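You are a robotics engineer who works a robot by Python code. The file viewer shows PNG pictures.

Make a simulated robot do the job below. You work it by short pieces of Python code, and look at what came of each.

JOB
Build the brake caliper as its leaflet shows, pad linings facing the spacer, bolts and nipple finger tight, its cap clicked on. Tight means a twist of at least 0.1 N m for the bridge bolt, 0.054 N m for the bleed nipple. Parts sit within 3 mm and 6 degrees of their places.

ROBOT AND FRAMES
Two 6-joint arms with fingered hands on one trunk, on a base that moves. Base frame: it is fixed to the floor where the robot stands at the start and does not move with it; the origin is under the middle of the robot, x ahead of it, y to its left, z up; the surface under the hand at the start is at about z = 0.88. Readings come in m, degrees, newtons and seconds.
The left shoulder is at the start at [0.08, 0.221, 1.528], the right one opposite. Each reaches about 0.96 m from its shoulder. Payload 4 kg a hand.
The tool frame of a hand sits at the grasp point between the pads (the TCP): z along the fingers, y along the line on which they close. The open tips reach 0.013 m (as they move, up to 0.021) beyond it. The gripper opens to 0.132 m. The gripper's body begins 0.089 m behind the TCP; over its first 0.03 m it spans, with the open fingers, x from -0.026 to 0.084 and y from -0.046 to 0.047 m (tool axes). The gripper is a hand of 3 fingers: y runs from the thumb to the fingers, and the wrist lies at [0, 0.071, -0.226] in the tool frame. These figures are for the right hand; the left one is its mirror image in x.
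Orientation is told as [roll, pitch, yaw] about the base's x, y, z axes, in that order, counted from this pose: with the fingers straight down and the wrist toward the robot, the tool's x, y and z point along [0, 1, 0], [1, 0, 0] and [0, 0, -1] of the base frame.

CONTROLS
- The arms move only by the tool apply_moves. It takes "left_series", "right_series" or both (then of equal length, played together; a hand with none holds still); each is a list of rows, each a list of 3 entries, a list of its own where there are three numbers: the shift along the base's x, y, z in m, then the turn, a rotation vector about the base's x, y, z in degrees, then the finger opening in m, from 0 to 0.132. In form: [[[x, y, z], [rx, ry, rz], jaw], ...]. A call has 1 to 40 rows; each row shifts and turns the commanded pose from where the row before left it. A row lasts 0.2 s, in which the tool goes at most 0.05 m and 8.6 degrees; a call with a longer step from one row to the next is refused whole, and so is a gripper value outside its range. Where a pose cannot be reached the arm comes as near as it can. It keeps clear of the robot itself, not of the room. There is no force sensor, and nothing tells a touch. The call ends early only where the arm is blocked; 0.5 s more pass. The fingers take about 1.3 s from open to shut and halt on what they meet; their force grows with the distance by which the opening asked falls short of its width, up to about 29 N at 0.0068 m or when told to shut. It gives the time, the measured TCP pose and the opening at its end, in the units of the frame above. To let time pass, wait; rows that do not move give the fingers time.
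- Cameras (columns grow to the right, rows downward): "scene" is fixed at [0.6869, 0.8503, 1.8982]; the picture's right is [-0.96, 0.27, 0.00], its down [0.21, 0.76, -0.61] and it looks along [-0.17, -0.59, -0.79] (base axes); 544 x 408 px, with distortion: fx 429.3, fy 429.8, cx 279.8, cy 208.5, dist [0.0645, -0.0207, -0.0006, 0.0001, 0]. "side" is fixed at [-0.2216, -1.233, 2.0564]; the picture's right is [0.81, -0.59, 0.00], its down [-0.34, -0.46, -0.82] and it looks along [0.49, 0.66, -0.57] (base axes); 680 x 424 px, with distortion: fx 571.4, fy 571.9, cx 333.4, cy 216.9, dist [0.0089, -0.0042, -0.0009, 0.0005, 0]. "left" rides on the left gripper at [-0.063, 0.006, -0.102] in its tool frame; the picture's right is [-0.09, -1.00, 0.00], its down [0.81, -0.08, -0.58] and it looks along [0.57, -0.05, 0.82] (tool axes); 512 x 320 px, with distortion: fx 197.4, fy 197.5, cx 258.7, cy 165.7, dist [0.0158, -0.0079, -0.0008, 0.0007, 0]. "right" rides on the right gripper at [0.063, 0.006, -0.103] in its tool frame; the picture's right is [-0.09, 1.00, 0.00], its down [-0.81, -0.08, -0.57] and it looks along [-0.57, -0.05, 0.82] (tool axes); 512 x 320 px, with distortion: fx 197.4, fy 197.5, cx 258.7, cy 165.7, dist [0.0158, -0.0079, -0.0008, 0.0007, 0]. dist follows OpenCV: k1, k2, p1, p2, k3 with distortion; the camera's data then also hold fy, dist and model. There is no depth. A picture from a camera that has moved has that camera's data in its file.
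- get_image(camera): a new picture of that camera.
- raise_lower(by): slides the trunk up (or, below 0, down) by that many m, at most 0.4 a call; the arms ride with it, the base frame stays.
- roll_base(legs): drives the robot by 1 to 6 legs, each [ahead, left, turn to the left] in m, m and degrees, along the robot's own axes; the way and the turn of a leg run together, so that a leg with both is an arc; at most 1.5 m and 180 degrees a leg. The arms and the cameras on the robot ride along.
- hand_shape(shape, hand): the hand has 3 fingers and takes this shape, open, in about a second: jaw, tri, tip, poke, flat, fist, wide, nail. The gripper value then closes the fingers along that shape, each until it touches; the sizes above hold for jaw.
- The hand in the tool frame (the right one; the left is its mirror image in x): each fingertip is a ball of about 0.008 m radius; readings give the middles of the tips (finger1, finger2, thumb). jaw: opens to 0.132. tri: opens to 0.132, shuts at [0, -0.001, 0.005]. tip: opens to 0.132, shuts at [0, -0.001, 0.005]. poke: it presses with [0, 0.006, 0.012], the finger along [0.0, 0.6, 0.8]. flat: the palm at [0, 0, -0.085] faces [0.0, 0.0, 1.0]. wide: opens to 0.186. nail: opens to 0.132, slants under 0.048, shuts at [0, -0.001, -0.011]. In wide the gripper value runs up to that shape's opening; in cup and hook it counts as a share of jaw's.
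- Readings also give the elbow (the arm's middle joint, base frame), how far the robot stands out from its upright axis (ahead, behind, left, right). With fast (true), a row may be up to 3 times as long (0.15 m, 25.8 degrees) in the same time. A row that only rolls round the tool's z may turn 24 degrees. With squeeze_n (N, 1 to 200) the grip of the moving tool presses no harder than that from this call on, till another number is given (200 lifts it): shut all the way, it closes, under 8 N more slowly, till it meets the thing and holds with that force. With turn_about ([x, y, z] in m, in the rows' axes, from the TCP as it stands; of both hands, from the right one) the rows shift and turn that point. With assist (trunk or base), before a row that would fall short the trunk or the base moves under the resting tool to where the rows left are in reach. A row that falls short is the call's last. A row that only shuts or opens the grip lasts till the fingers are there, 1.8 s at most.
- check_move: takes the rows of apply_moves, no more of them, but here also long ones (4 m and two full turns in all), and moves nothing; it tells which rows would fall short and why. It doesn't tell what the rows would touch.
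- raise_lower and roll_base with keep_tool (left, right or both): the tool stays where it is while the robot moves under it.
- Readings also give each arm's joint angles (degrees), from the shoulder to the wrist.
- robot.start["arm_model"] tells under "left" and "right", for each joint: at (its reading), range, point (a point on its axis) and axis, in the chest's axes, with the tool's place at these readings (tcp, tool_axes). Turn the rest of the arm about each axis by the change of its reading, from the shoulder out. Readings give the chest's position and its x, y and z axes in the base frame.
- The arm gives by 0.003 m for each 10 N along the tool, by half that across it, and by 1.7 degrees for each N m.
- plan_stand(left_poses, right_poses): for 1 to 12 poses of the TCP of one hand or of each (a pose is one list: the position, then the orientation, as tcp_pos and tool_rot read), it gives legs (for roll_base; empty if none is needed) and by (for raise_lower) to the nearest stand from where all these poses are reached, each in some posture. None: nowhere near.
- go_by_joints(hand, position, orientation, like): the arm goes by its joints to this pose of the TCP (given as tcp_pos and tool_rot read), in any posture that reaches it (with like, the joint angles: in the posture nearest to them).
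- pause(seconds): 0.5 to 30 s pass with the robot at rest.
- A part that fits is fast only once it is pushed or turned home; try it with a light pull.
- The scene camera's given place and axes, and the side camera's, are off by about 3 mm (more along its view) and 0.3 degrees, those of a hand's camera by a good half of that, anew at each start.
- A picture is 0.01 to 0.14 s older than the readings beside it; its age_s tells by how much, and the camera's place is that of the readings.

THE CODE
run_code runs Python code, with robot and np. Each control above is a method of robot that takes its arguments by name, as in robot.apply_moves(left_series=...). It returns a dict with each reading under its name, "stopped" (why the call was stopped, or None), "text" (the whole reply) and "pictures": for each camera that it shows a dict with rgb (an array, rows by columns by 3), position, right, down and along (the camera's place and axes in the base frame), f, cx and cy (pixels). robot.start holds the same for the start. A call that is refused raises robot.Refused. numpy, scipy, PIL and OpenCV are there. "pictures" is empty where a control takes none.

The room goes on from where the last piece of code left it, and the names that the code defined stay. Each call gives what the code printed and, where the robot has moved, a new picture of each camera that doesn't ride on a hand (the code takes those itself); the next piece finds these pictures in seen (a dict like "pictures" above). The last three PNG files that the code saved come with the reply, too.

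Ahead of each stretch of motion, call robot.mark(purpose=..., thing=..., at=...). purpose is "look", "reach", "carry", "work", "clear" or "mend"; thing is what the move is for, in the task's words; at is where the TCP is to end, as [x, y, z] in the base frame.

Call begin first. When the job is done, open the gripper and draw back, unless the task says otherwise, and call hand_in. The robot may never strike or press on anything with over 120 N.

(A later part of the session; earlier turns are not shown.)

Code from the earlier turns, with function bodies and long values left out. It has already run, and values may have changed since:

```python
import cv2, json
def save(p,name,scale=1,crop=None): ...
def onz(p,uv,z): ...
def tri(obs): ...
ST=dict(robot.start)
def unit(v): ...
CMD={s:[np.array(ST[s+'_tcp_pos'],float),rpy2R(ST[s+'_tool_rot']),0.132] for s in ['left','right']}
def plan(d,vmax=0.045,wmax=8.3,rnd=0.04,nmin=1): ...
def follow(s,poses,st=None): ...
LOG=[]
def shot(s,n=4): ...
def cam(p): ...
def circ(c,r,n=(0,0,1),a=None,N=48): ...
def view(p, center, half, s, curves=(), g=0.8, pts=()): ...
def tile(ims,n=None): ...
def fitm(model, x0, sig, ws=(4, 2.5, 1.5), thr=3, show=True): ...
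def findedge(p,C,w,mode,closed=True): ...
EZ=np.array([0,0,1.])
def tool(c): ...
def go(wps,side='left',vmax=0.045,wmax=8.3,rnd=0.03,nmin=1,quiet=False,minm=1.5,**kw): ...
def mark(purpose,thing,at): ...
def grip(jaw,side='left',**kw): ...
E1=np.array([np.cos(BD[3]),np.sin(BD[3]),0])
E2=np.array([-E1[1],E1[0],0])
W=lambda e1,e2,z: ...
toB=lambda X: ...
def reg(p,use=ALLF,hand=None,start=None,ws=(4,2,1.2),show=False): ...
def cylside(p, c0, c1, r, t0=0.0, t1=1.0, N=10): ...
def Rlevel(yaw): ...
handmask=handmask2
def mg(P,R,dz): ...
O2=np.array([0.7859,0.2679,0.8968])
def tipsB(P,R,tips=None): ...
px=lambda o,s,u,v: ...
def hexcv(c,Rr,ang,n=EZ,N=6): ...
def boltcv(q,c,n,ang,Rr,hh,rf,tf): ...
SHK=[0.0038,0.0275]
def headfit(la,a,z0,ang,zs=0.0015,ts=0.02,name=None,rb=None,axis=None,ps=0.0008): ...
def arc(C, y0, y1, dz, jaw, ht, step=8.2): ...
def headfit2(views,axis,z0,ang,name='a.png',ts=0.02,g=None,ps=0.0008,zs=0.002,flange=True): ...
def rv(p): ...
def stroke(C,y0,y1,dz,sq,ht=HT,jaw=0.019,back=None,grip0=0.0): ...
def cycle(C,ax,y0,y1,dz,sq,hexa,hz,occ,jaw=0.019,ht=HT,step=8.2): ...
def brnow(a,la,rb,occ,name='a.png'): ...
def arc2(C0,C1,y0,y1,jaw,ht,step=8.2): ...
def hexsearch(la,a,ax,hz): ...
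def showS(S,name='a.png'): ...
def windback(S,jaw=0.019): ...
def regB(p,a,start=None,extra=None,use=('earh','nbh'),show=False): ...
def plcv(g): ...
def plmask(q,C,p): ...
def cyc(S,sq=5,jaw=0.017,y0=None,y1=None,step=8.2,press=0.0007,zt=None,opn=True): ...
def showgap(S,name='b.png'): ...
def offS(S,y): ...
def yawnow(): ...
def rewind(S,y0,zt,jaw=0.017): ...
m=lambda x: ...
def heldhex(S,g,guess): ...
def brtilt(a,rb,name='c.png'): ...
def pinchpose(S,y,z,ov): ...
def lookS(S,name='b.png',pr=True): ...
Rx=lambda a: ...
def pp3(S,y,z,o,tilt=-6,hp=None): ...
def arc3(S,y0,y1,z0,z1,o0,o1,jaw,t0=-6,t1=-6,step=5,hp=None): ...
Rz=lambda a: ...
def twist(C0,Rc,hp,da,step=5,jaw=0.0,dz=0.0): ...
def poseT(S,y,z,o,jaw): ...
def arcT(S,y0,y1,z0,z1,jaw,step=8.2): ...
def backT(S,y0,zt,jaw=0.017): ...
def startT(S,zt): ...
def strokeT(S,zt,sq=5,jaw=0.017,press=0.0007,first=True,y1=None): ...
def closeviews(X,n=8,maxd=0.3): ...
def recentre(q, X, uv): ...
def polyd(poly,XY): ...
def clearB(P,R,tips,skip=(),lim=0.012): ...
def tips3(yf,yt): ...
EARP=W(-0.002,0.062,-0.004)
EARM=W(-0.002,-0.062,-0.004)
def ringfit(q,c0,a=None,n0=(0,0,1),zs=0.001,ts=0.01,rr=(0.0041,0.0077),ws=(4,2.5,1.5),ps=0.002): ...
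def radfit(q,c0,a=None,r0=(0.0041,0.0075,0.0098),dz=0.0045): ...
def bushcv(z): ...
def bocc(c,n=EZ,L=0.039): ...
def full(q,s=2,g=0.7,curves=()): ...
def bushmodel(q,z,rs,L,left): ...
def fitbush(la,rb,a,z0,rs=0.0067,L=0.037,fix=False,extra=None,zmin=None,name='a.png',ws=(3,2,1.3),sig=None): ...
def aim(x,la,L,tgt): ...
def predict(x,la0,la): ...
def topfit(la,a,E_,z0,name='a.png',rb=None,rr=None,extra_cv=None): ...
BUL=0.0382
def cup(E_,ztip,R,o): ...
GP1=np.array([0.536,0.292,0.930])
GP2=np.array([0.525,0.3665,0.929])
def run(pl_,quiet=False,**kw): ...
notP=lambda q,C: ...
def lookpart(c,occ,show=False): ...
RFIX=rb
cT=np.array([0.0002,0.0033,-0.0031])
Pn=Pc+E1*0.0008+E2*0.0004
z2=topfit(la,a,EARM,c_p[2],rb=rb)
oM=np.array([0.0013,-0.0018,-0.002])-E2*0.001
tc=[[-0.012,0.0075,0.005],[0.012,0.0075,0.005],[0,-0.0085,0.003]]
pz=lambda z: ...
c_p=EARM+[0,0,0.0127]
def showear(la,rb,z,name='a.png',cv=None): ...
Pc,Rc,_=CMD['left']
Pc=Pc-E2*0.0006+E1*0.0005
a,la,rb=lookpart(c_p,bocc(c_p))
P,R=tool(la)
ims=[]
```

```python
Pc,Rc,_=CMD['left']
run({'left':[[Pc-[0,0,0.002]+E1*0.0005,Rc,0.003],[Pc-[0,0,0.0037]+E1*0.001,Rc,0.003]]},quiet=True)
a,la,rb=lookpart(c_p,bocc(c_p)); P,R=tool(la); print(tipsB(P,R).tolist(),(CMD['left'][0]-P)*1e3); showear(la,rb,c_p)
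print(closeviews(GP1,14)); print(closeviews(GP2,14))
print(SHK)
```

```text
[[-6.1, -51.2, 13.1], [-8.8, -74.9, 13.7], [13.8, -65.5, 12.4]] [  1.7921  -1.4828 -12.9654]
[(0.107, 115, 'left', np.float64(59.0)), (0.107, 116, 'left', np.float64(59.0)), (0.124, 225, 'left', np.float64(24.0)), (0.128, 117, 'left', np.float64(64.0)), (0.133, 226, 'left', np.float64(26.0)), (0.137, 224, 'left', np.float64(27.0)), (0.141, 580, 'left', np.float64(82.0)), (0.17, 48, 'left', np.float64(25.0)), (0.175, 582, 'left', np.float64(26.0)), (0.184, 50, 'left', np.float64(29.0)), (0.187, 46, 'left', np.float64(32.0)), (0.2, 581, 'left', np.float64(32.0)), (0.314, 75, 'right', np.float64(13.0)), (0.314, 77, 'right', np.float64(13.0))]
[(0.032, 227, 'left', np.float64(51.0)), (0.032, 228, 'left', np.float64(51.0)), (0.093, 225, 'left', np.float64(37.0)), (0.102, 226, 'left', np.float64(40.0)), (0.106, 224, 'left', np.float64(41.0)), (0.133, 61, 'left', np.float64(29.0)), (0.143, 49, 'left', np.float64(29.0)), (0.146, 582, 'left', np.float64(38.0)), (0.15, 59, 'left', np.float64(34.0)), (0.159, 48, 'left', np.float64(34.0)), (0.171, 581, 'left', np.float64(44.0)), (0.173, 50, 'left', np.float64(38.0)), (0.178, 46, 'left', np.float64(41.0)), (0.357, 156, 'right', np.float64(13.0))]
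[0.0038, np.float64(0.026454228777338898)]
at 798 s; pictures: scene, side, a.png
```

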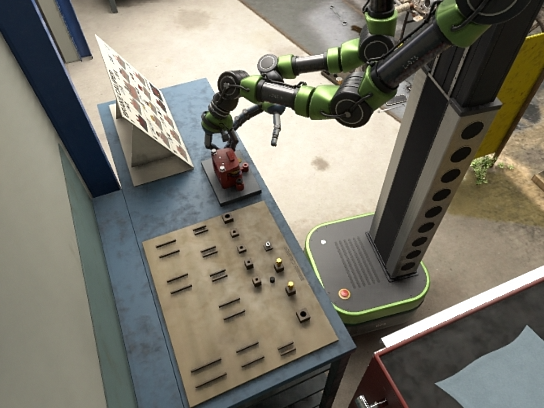

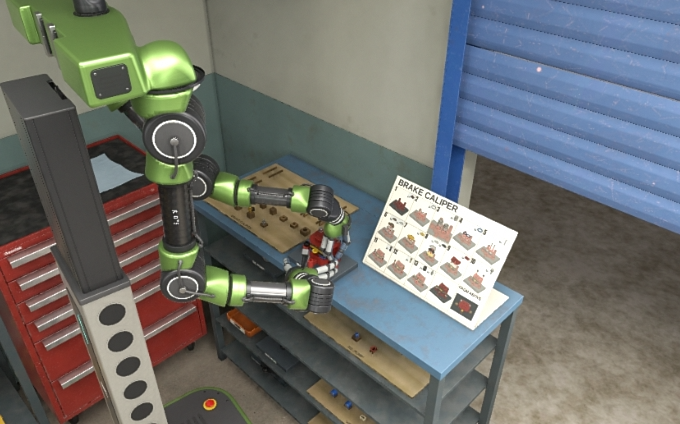

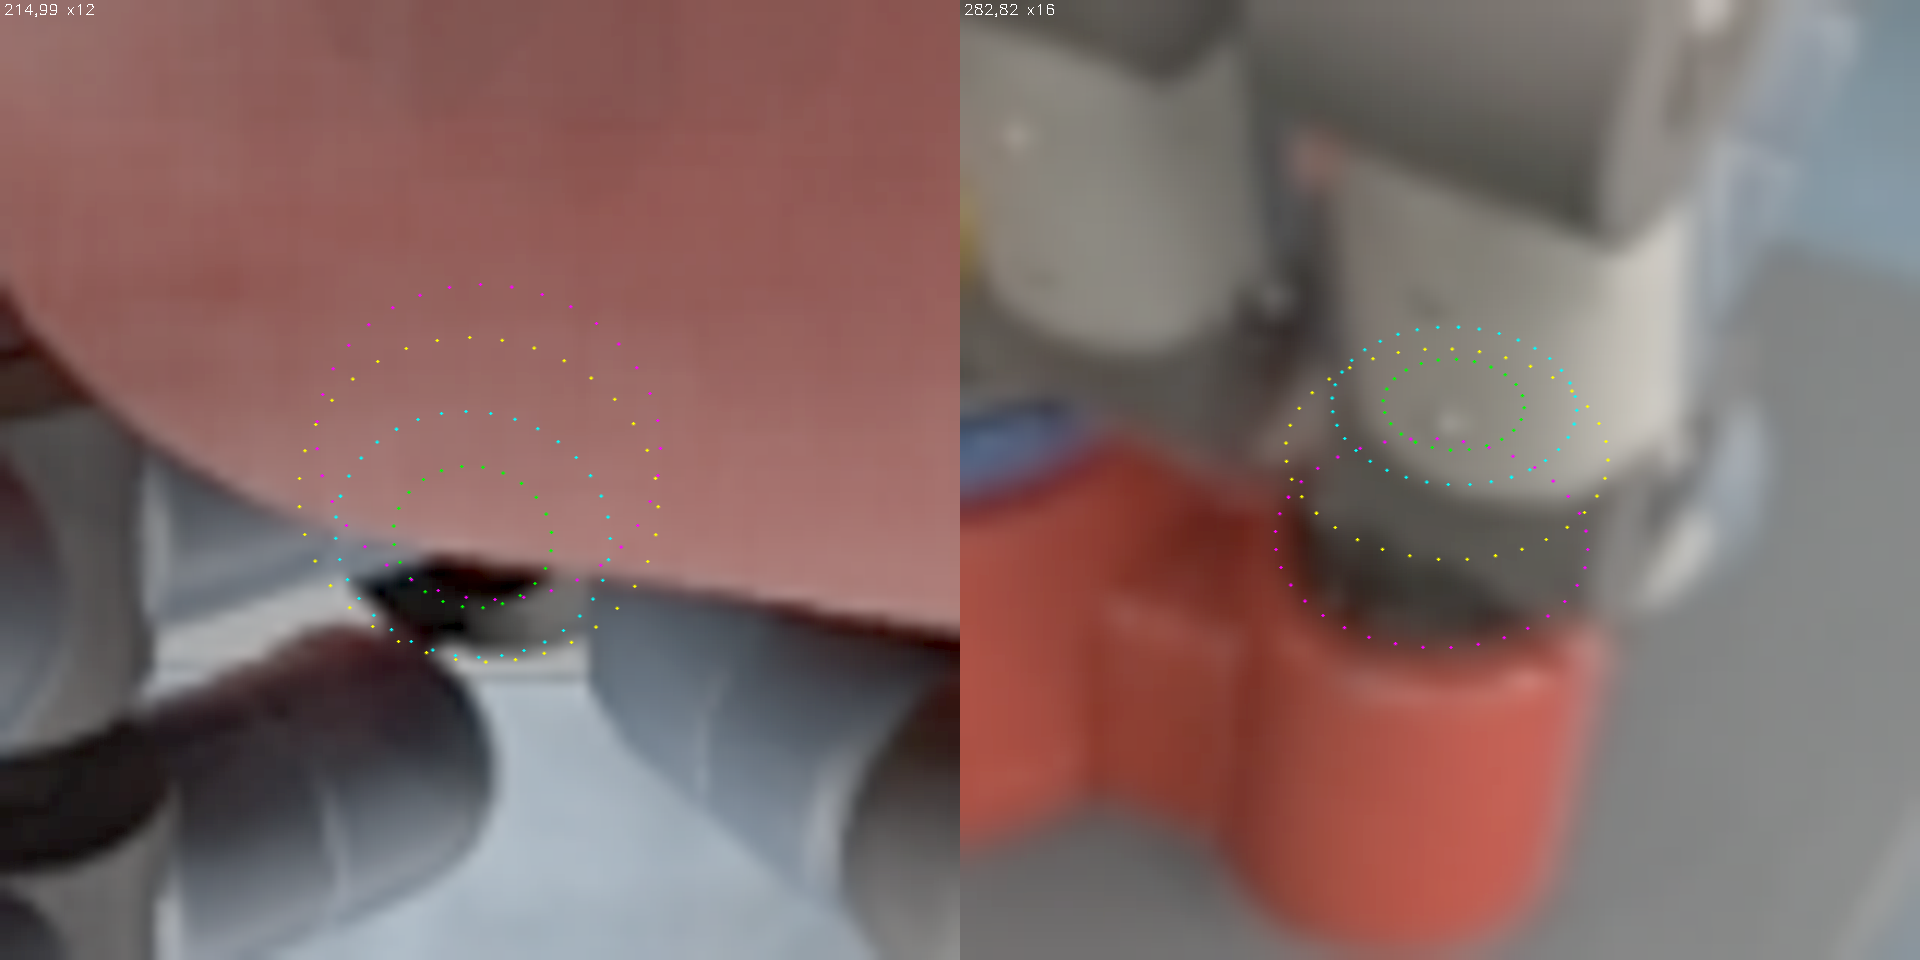

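```python
ims=[]
for X,ids in ((GP1,(116,225,226,580,582,48)),(GP2,(225,226,61,582,581,48))):
    for i in ids:
        q=cam(LOG[i]); d=((X-q['position'])@q['along']); h=int(np.clip(0.033/d*197,24,70)); s_=max(1,int(230/h))
        im=view(q,X-[0,0,0.012],(h,h),s_,[X[None]],g=0.8); cv2.putText(im,str(i),(3,34),0,.6,(0,255,255),1); ims.append(im)
save(tile(ims,4),'b.png'); print([im.shape for im in ims])
```

```text
[(360, 360, 3), (416, 416, 3), (392, 392, 3), (460, 460, 3), (444, 444, 3), (456, 456, 3), (414, 414, 3), (384, 384, 3), (392, 392, 3), (440, 440, 3), (456, 456, 3), (400, 400, 3)]
at 798 s; pictures: b.png
```

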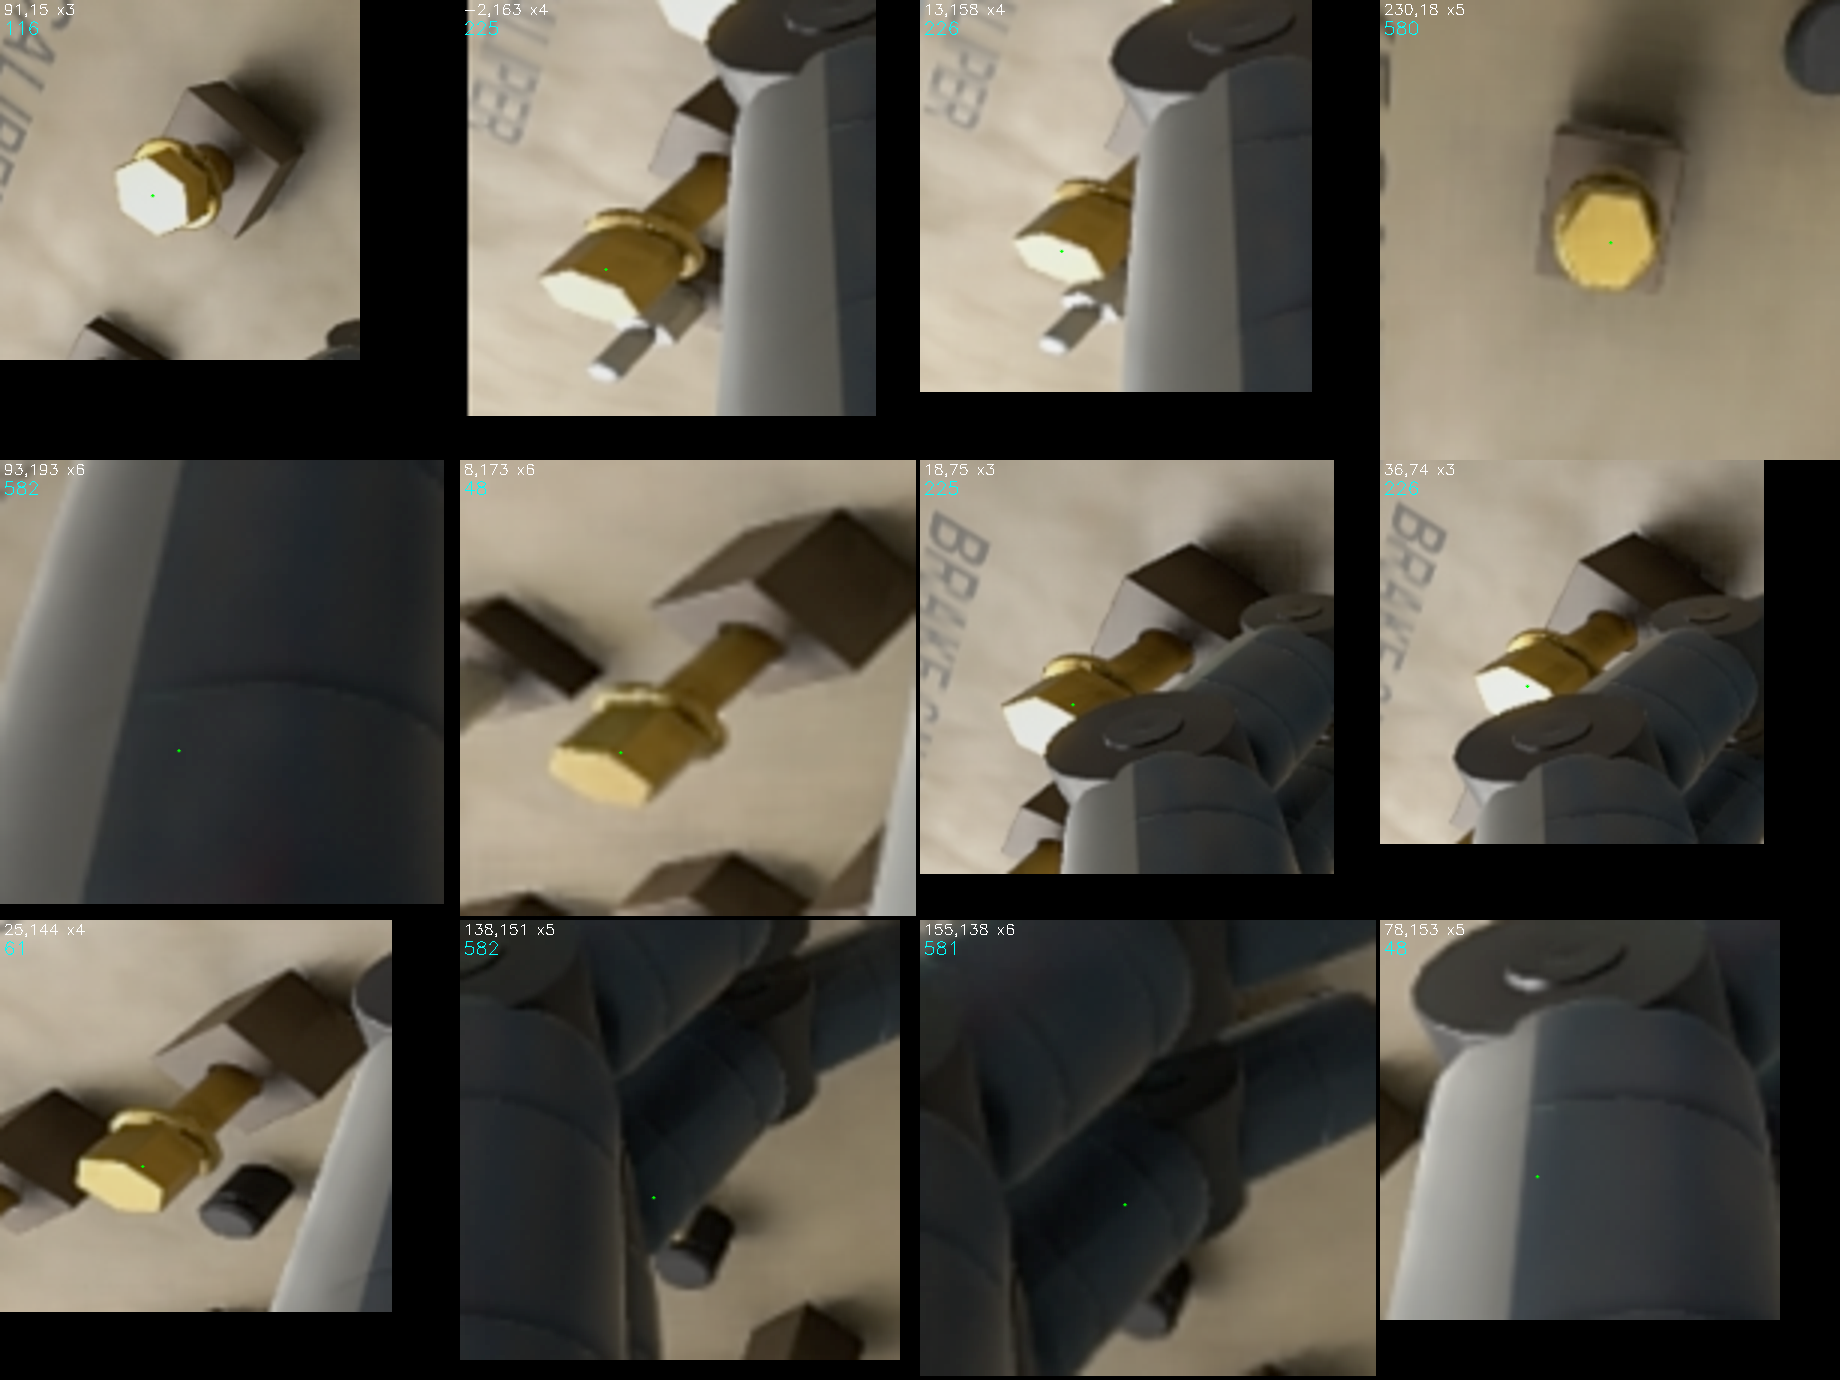

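```python
O1={116:((91,15),4,153,198),225:((-2,163),4,590-460,296),226:((13,158),4,1059-920,258),580:((230,18),5,1610-1380,241),48:((8,173),6,599-460,778-460),50:((40,169),8,1470-1350,308),117:((124,20),5,636-450,243)}
O1[116]=((91,15),3,153,198) if False else ((91,15),3,153,198)
print([ (i,int(np.clip(0.033/((GP1-cam(LOG[i])['position'])@cam(LOG[i])['along'])*197,24,70))) for i in (116,225,226,580,48)])
obs=[(cam(LOG[i]),px(*O1[i])) for i in O1]; X,res=tri(obs); print(X,res)
```

```text
[(116, 60), (225, 52), (226, 49), (580, 46), (48, 38)]
[0.5366 0.2932 0.9329] [array([-0.7, -0.3]), array([ 1.3, -3.1]), array([-1.6,  1.4]), array([ 1.4, -0.7]), array([ 2.2, -1.2]), array([-2. ,  1.4]), array([-0.9,  0.8])]
at 798 s; pictures: none, as the robot has not moved
```

```python
GP1=X.copy(); QG={i:recentre(cam(LOG[i]),GP1,px(*O1[i])) for i in O1}
def hexscan(q,c,Rr):
    sc=[sum(np.sum(np.minimum(findedge(q,C,0.8,'any',False)[2],25)) for C in hexcv(c,Rr,an)) for an in range(0,60,3)]
    return 3*int(np.argmax(sc))
print([(i,hexscan(QG[i],GP1,0.0066)) for i in QG])
an0=hexscan(QG[116],GP1,0.0066); ids=(116,117,225,48,50)
def m(x):
    o=[]
    for j,i in enumerate(ids):
        q=QG[i]; c=GP1+np.array(q['right'])*x[5+2*j]+np.array(q['down'])*x[6+2*j]
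        o+=[(q,C,'any',cl,k) for C,cl,k in boltcv(q,c,EZ,x[0],*x[1:5])]
    return o
x,E=fitm(m,np.r_[an0,0.0066,0.008,0.008,0.0012,np.zeros(10)],[5,.001,.001,.001,.0002]+[.0005]*10,ws=(3,2,1.3),thr=2); print(x[:5]*[1,1e3,1e3,1e3,1e3])
GG=list(x[1:5]); GA1=x[0]; M=m(x)
save(tile([view(QG[i],GP1-[0,0,0.012],(36,36),8,[np.vstack([k[1][k[4]] for k in M if k[0] is QG[i]]),np.vstack(cylside(QG[i],GP1-[0,0,0.01],GP1-[0,0,0.027],0.0039)+[circ(GP1-[0,0,0.027],0.0042,N=20)])],g=0.8) for i in ids+(580,)],3),'a.png')
O2={61:((25,144),4,119,1184-920),226:((36,74),3,1515-1380,690-460)}
print([(i,int(np.clip(0.033/((GP2-cam(LOG[i])['position'])@cam(LOG[i])['along'])*197,24,70))) for i in O2],[onz(cam(LOG[i]),px(*O2[i]),GP1[2]) for i in O2])
```

```text
[(116, 3), (225, 15), (226, 9), (580, 9), (48, 9), (50, 9), (117, 9)]
n 282 median px 0.14 sd [1.8186 0.0001 0.0002 0.0002 0.0003 0.0001 0.0001 0.0001 0.0002 0.0002 0.0001 0.0002 0.0001 0.0002 0.0002]
[8.6527 6.585  9.1677 7.7615 1.6537]
Traceback (most recent call last):
  File "code459", line 15, in <module>
    save(tile([view(QG[i],GP1-[0,0,0.012],(36,36),8,[np.vstack([k[1][k[4]] for k in M if k[0] is QG[i]]),np.vstack(cylside(QG[i],GP1-[0,0,0.01],GP1-[0,0,0.027],0.0039)+[circ(GP1-[0,0,0.027],0.0042,N=20)])],g=0.8) for i in ids+(580,)],3),'a.png')
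                                                     ~~~~~~~~~^^^^^^^^^^^^^^^^^^^^^^^^^^^^^^^^^^^^^^^^^^
ValueError: need at least one array to concatenate
at 798 s; pictures: none, as the robot has not moved
```

```python
save(tile([view(QG[i],GP1-[0,0,0.012],(36,36),8,[np.vstack([k[1][k[4]] for k in M if k[0] is QG[i]]),np.vstack(cylside(QG[i],GP1-[0,0,0.01],GP1-[0,0,0.027],0.0039)+[circ(GP1-[0,0,0.027],0.0042,N=20)])],g=0.8) for i in ids],3),'a.png')
O2={61:((25,144),4,119,1184-920),226:((36,74),3,1515-1380,690-460)}
print([(i,int(np.clip(0.033/((GP2-cam(LOG[i])['position'])@cam(LOG[i])['along'])*197,24,70))) for i in O2],[onz(cam(LOG[i]),px(*O2[i]),GP1[2]) for i in O2])
print([(i,hexscan(cam(LOG[i]),np.ravel(onz(cam(LOG[i]),px(*O2[i]),GP1[2])),0.0066)) for i in O2])
for nm,X in (('1',GP1),('2',GP2)):
    for y in (-110,-120,-130,-140,-150,-160): print(nm,y,mg(X,Rlevel(y)@Rx(-5),0),mg(X+[0,0,0.06],Rlevel(y)@Rx(-5),0))
```

```text
[(61, 49), (226, 64)] [array([[0.5249, 0.3658, 0.9329]]), array([[0.5248, 0.3687, 0.9329]])]
[(61, 12), (226, 18)]
1 -110 (np.float64(36.2), [4, 1, 0, 92, -32, -79, -111]) (np.float64(27.7), [4, 1, 0, 102, -32, -87, -117])
1 -120 (np.float64(41.6), [5, -1, 0, 93, -29, -73, -121]) (np.float64(32.8), [5, 0, 0, 103, -28, -82, -126])
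1 -130 (np.float64(40.9), [5, -2, 0, 94, -26, -68, -131]) (np.float64(36.5), [5, -1, 0, 104, -24, -78, -135])
1 -140 (np.float64(29.8), [6, -2, 0, 95, -21, -64, -142]) (np.float64(26.1), [6, -2, 0, 105, -19, -74, -146])
1 -150 (np.float64(17.7), [8, -3, 0, 96, -14, -61, -154]) (np.float64(15.1), [8, -3, 0, 106, -13, -71, -157])
1 -160 (np.float64(4.8), [9, -3, 0, 96, -7, -59, -167]) (np.float64(3.4), [9, -3, 0, 106, -7, -69, -169])
2 -110 (np.float64(42.5), [15, 1, 0, 91, -29, -73, -121]) (np.float64(33.7), [15, 1, 0, 101, -28, -81, -126])
2 -120 (np.float64(40.9), [16, 0, 0, 92, -26, -68, -131]) (np.float64(36.5), [16, 0, 0, 102, -24, -77, -136])
2 -130 (np.float64(29.7), [17, -1, 0, 93, -21, -63, -142]) (np.float64(26.0), [17, -1, 0, 103, -19, -73, -146])
2 -140 (np.float64(17.5), [18, -2, 0, 94, -14, -60, -154]) (np.float64(14.9), [18, -2, 0, 104, -13, -70, -157])
2 -150 (np.float64(4.6), [19, -2, 0, 94, -7, -58, -167]) (np.float64(3.2), [19, -2, 0, 104, -7, -68, -169])
2 -160 (np.float64(-7.1), [21, -2, 0, 94, 1, -57, 179]) (np.float64(-7.2), [21, -2, 0, 104, 0, -67, 179])
at 798 s; pictures: a.png
```

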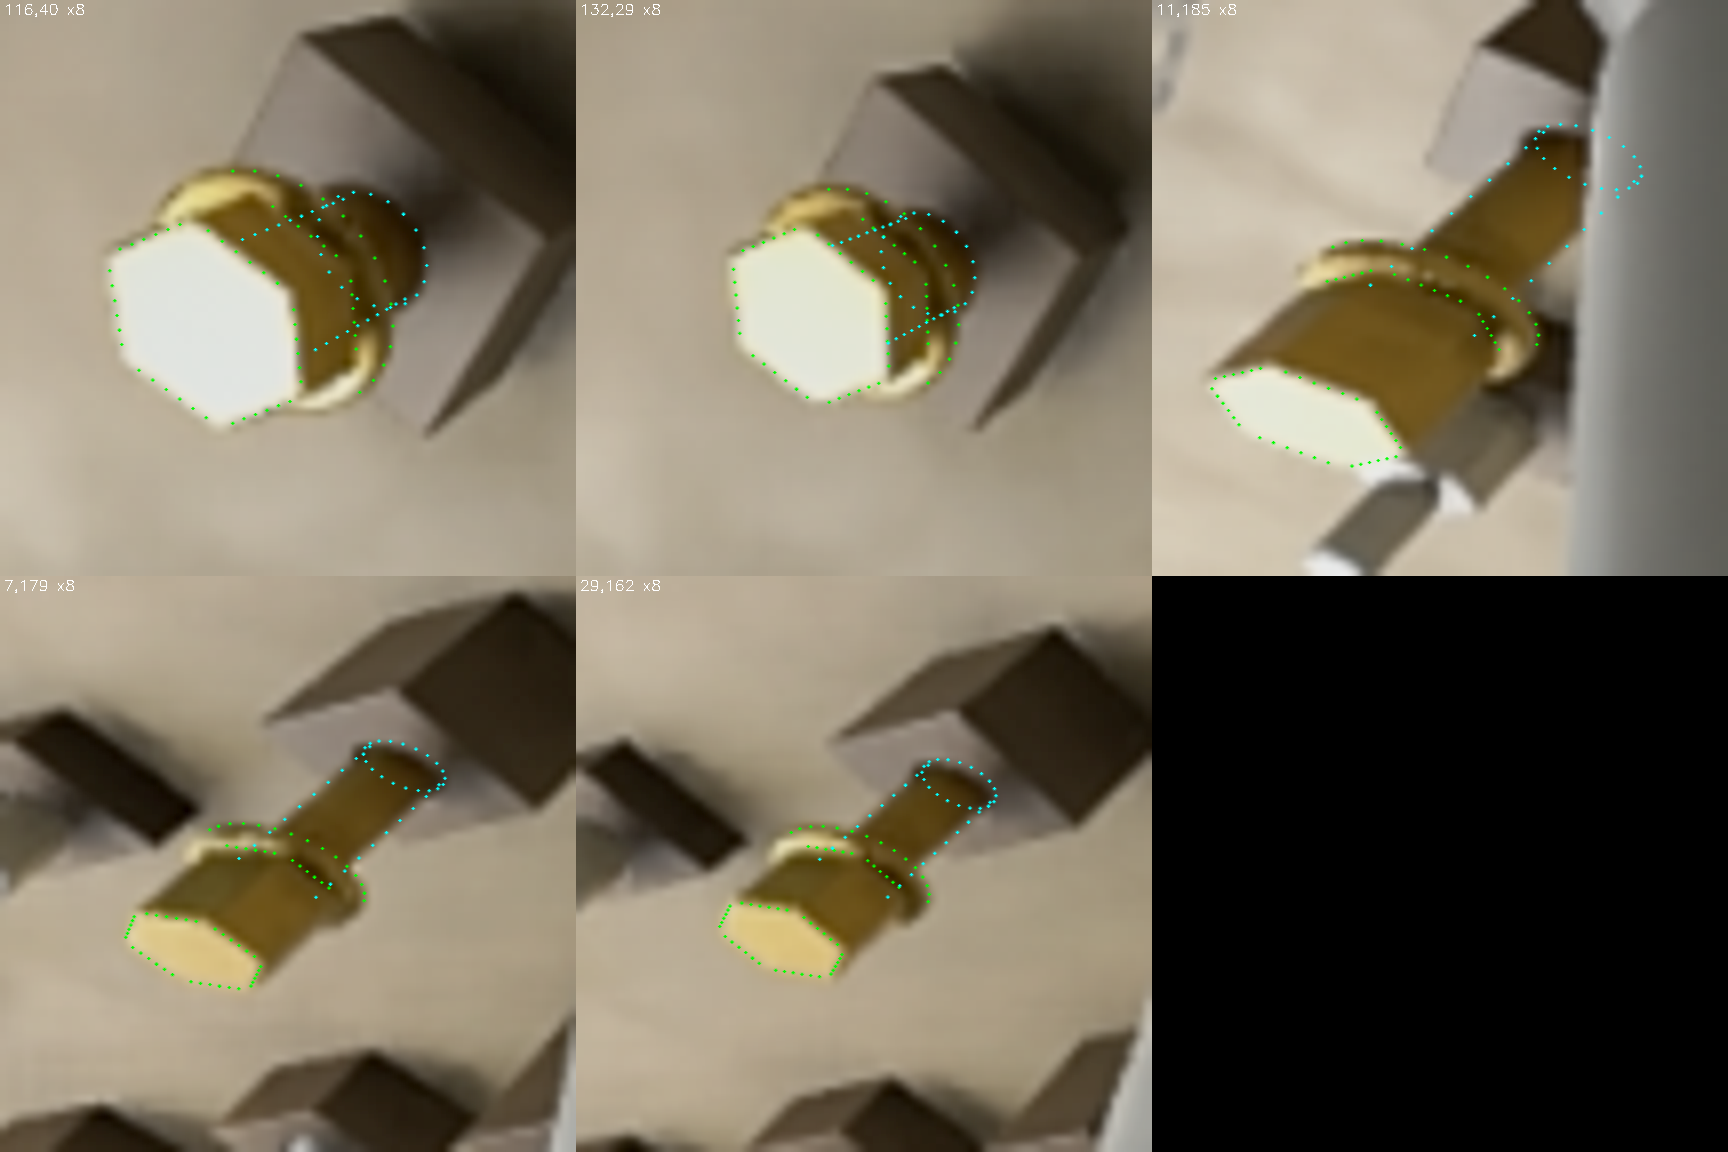

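```python
GP2=np.array([0.5249,0.367,0.9329]); GPL=0.045
HG=np.array([0,0.0042,0.0042]); Pc,Rc,_=CMD['left']
RG=Rlevel(-141.3)@Rx(-6); Pg=GP1-[0,0,0.0025]-RG@HG+np.array([0.0003,0.0,-0.0017])
Pa=Pc+[0,0,0.0125]
mark('clear','bush',Pa+[0,0,0.05])
run({'left':[[Pc+[0,0,0.006],Rc,0.003],[Pa,Rc,0.003],[Pa+[0,0,0.002]-E2*0.0005,Rc,0.02]]},quiet=True)
mark('reach','guide pin',Pg)
wps=[(Pa+[0,0,0.022]-E2*0.005,Rc,0.02,0.015),(Pa+[0,0,0.07]-E2*0.005,Rc,0.02,0.035),(np.array([0.58,0.0,1.012]),Rlevel(-166)@Rx(-5),0.02),(Pg+[0.005,-0.04,0.045],RG,0.02),(Pg+[0,0,0.016],RG,0.02,0.02)]
pp=plan({'left':wps},rnd=0.025); w=follow('left',pp['left'])[0]; print(w,len(pp['left']),[clearB(r_[0],r_[1],tips3(0.018,0.019),lim=0.006) for r_ in pp['left']]); assert w>3
run(pp)
a,b=shot('left',8),shot('right',8); q=cam(a); P,R=tool(q)
def gpcv(q,z,g=None): return [np.vstack([C[k] for C,cl,k in boltcv(q,z[:3],[z[3],z[4],1],z[5],*(g or GG))])]
rb=reg(b,('nbh',),start=RFIX)
save(tile([view(q,GP1-[0,0,0.006],(40,40),12,gpcv(q,np.r_[GP1,0,0,GA1]),g=0.8),view(rv(b),W(-0.01,0,0.005),(96,80),5,[],g=0.7)]),'a.png')
```

```text
25.714499651987694 16 [{'stack': 5.6}, {}, {}, {}, {}, {}, {}, {}, {}, {}, {}, {}, {}, {}, {}, {}]
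left pos [0.5415 0.2977 0.9514] rot [0.0, -6.0, -141.5] err mm [1.  1.6 3. ] deg [ 0.  -0.  -0.2] open 0.0199 q [7.5, -2.4, 0.0, 98.8, -18.2, -67.3, -146.3] t 803.5
at 804 s; pictures: scene, side, a.png
```

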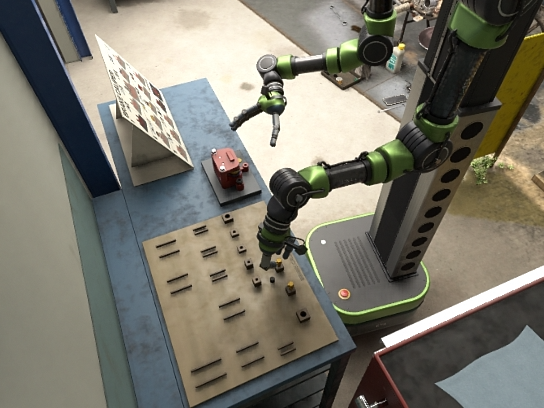

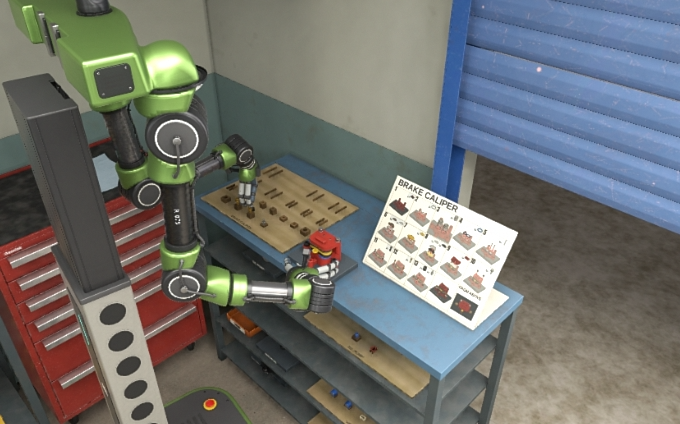

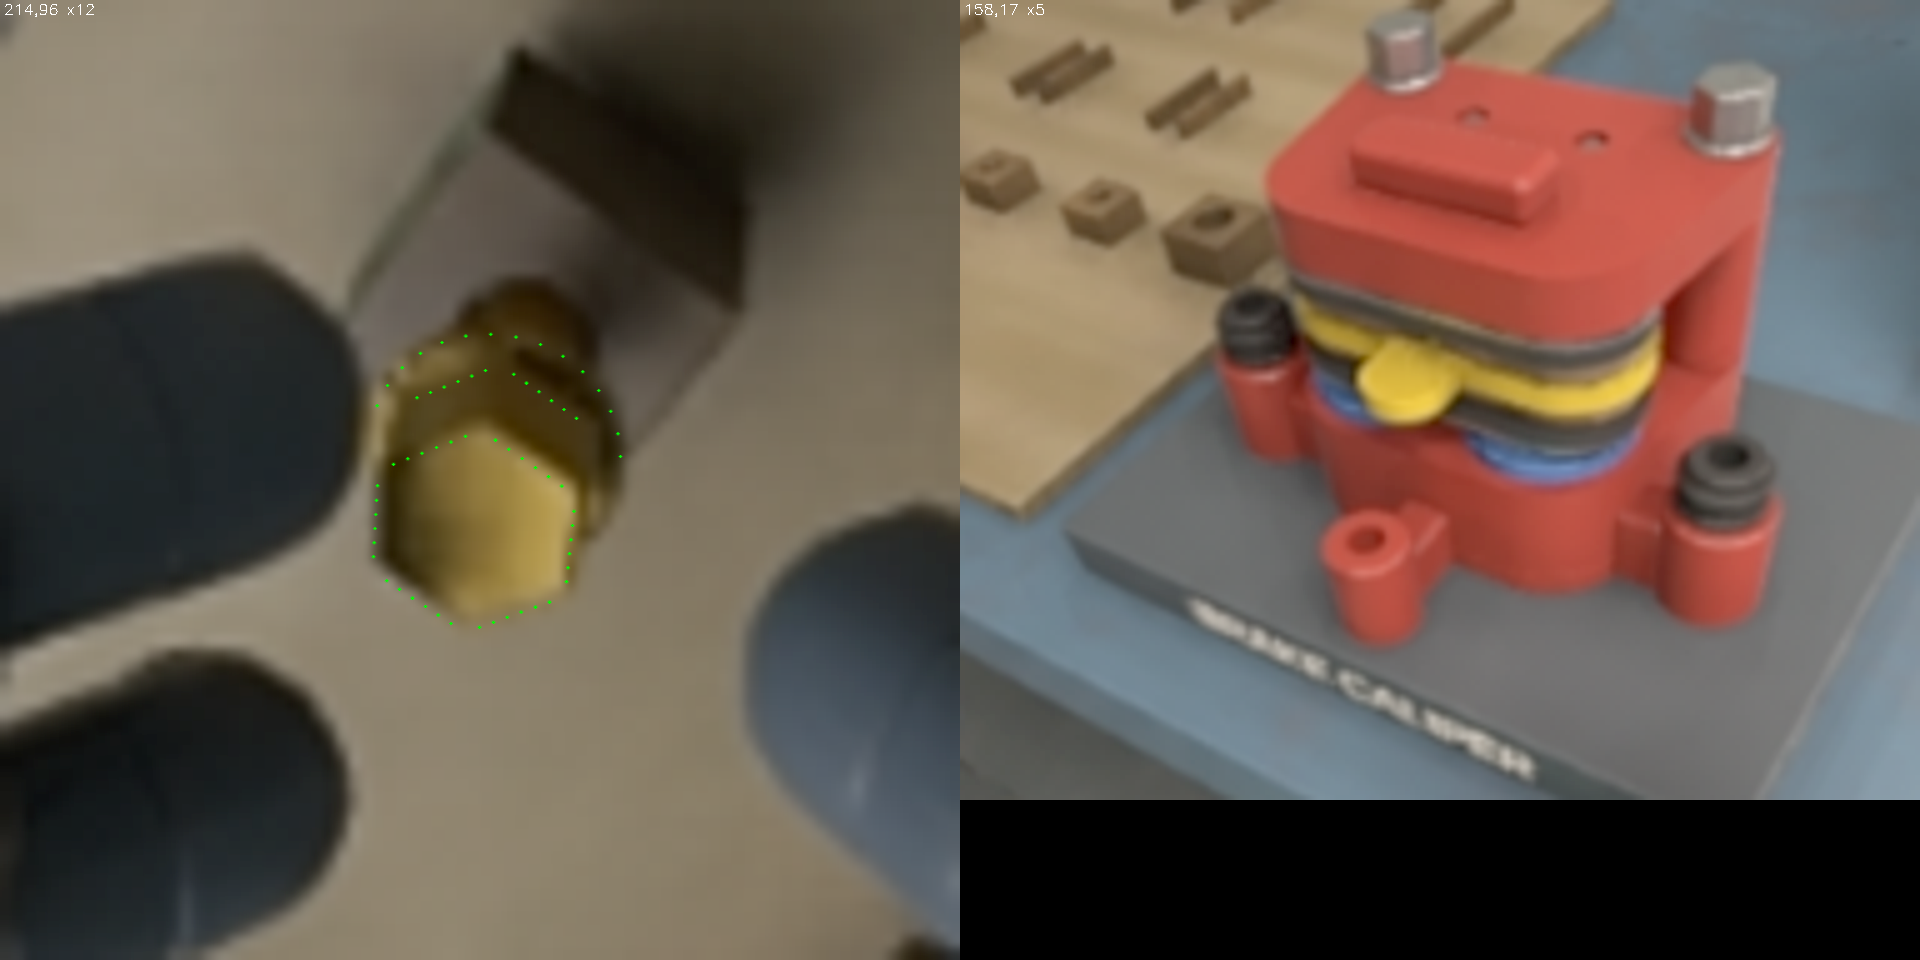

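```python
def gpfit(q,a,z0,zs=0.001,ps=0.002,ts=0.01,ws=(3,2,1.2),g=None):
    g=g or GG; K=[k&handmask(q,C,a,grow=-0.0003,PR=tool(q)) for C,cl,k in boltcv(q,z0[:3],[z0[3],z0[4],1],z0[5],*g)]
    m=lambda z:[(q,C,'any',cl,k) for (C,cl,_),k in zip(boltcv(q,z[:3],[z[3],z[4],1],z[5],*g),K)]
    z,E=fitm(m,z0,[ps,ps,zs,ts,ts,8],ws=ws,thr=2); P,R=tool(q); print('head',z[:3],'hex',round(z[5]%60,1),'in tool',np.round(R.T@(z[:3]-P)*1e3,1)); return z
zg=gpfit(q,a,np.r_[GP1,0,0,GA1])
Pc,Rc,_=CMD['left']; d=(zg[:3]-[0,0,0.0025])-(P+R@HG); print(d*1e3)
go([(Pc+d*[1,1,0.5],Rc,0.02,0.008),(Pc+d,Rc,0.02,0.006)],rnd=0.004)
a=shot('left',8); q=cam(a); P,R=tool(q); zg=gpfit(q,a,zg,zs=0.001)
save(tile([view(q,zg[:3]-[0,0,0.006],(40,40),12,gpcv(q,zg),g=0.8)]),'a.png')
```

```text
n 58 median px 0.09 sd [0.0004 0.0007 0.0015 0.0239 0.0236 3.9624]
head [0.5361 0.2938 0.9332] hex 7.0 in tool [ 0.4  4.5 18.8]
[ -1.1493  -1.4737 -17.0103]
left pos [0.5384 0.2947 0.9324] rot [0.0, -6.1, -141.5] err mm [-0.9  0.1  1. ] deg [-0.1  0.1 -0.2] open 0.0199 q [7.2, -2.6, 0.0, 96.0, -18.7, -64.6, -145.0] t 804.7
n 59 median px 0.06 sd [0.0004 0.0006 0.0011 0.0298 0.0177 3.1039]
head [0.5372 0.2931 0.9334] hex 8.4 in tool [0.7 3.2 0.9]
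at 805 s; pictures: scene, side, a.png
```

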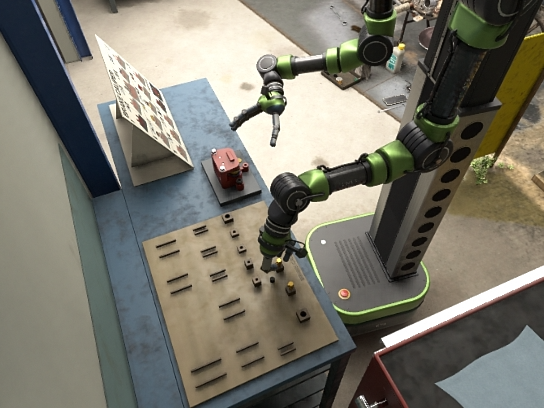

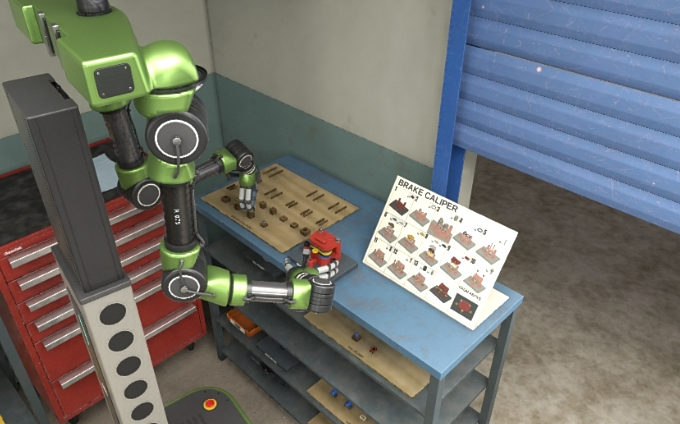

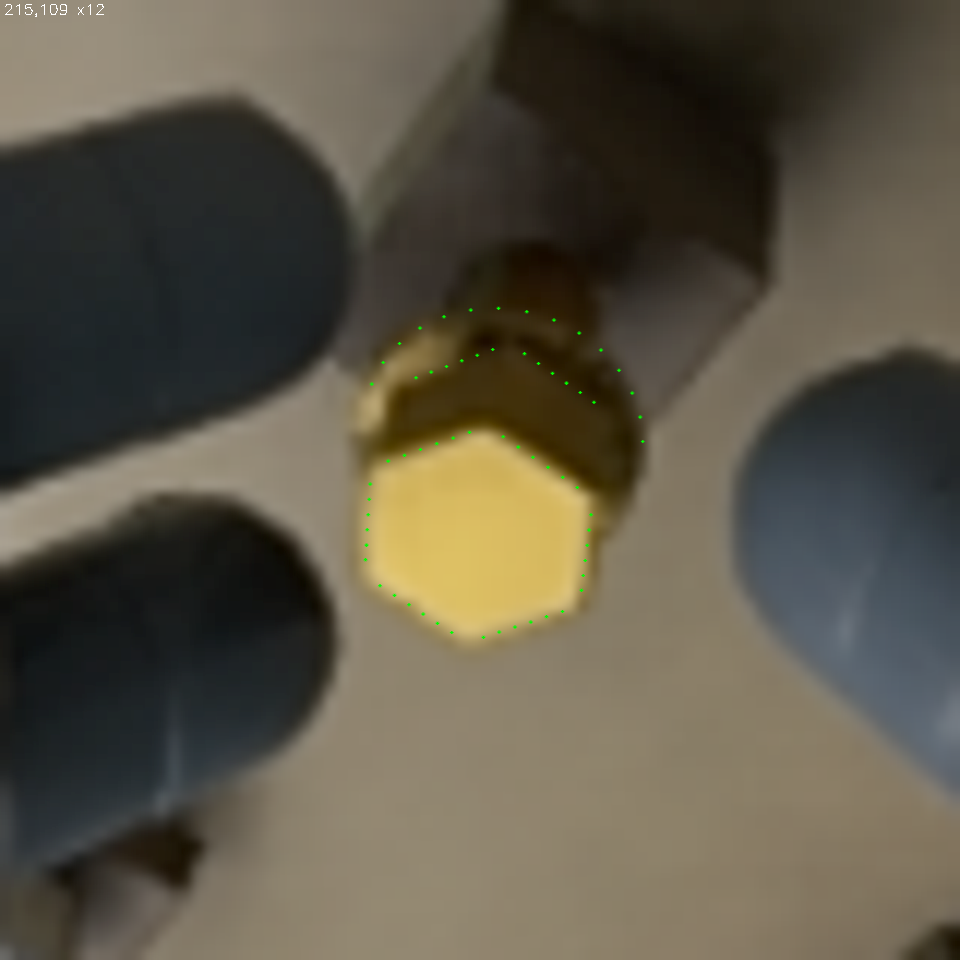

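```python
grip(0.0,squeeze_n=8)
a=shot('left',8); q=cam(a); P,R=tool(q); zg=gpfit(q,a,zg,zs=0.0007,ts=0.03); print(np.degrees(R.T@unit([zg[3],zg[4],1])))
save(tile([view(q,zg[:3]-[0,0,0.006],(40,40),12,gpcv(q,zg),g=0.8)]),'a.png')
```

```text
opening 0.0008 [[-0.0123, 0.0089, 0.0047], [0.0119, 0.0097, 0.005], [0.0002, -0.0084, 0.0042]] [0.5398, 0.2962, 0.9331] t 805.9
n 33 median px 0.06 sd [0.0004 0.0006 0.0012 0.0545 0.0347 4.2887]
head [0.5357 0.292  0.9333] hex 8.1 in tool [0.2 4.9 0.6]
[  0.7474   5.7758 -56.999 ]
at 806 s; pictures: scene, side, a.png
```

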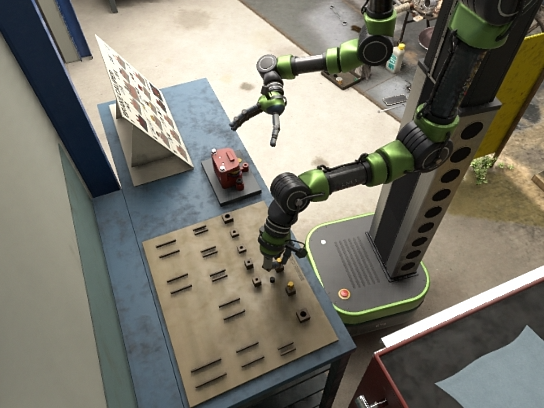

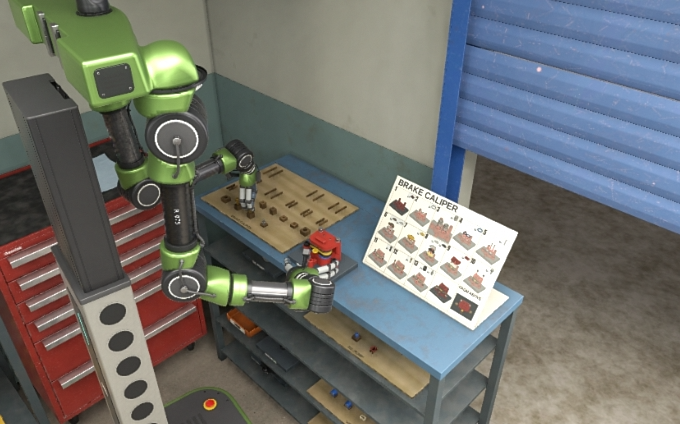

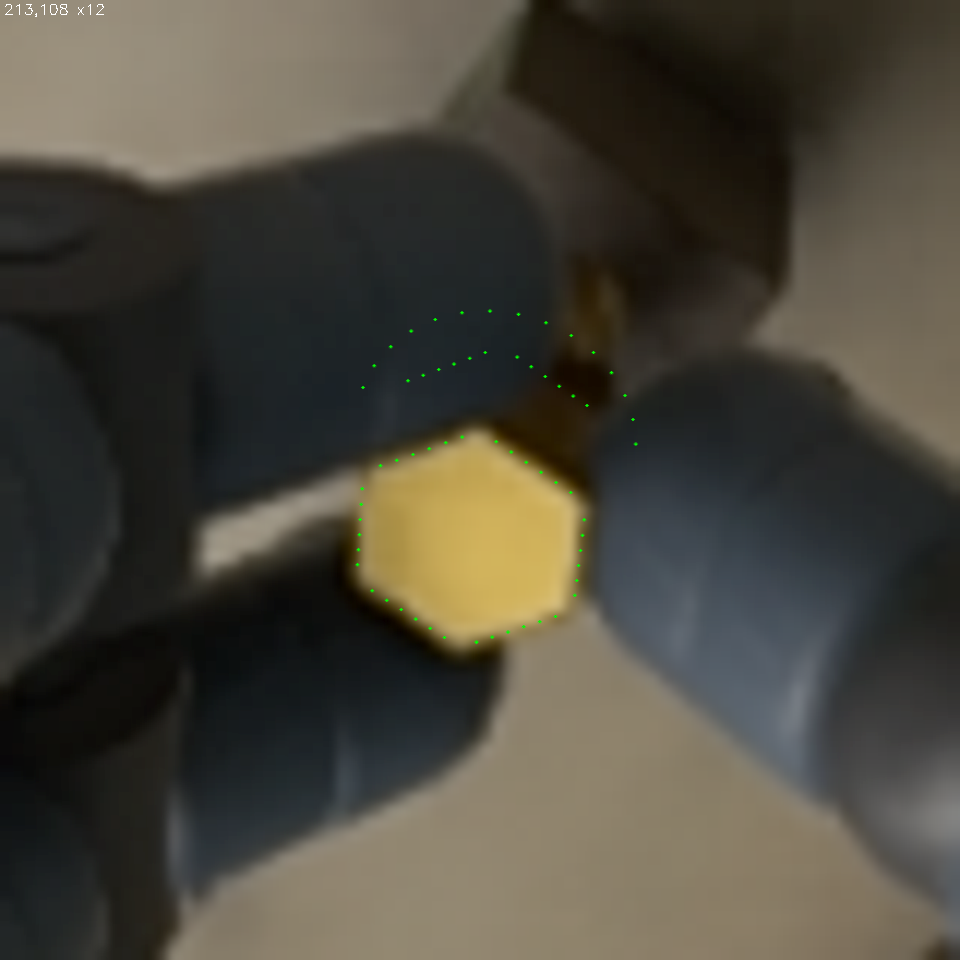

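```python
Pc,Rc,_=CMD['left']; gT0=R.T@(zg[:3]-P)
mark('carry','guide pin',EARP+[0,0,0.026])
go([(Pc+[0,0,0.014],Rc,0.0,0.006)])
a=shot('left',8); q=cam(a); P,R=tool(q); zg=gpfit(q,a,np.r_[P+R@gT0,0,0,zg[5]],zs=0.0005,ts=0.03); print(ST['left_fingertips'])
save(tile([view(q,zg[:3]-[0,0,0.006],(40,40),12,gpcv(q,zg),g=0.8)]),'a.png')
```

```text
left pos [0.5404 0.2966 0.9474] rot [0.1, -6.0, -141.5] err mm [1.1 2.  2. ] deg [-0.1 -0.1 -0.2] open 0.0002 q [7.3, -2.7, 0.0, 98.5, -18.4, -66.8, -145.8] t 807.3
n 30 median px 0.14 sd [0.0007 0.0011 0.0022 0.0658 0.0391 5.0468]
head [0.5348 0.2923 0.9455] hex 9.7 in tool [0.7 5.  2.1]
[[-0.0118, 0.0078, 0.0053], [0.0117, 0.0094, 0.0044], [-0.0004, -0.0083, 0.0042]]
at 807 s; pictures: scene, side, a.png
```

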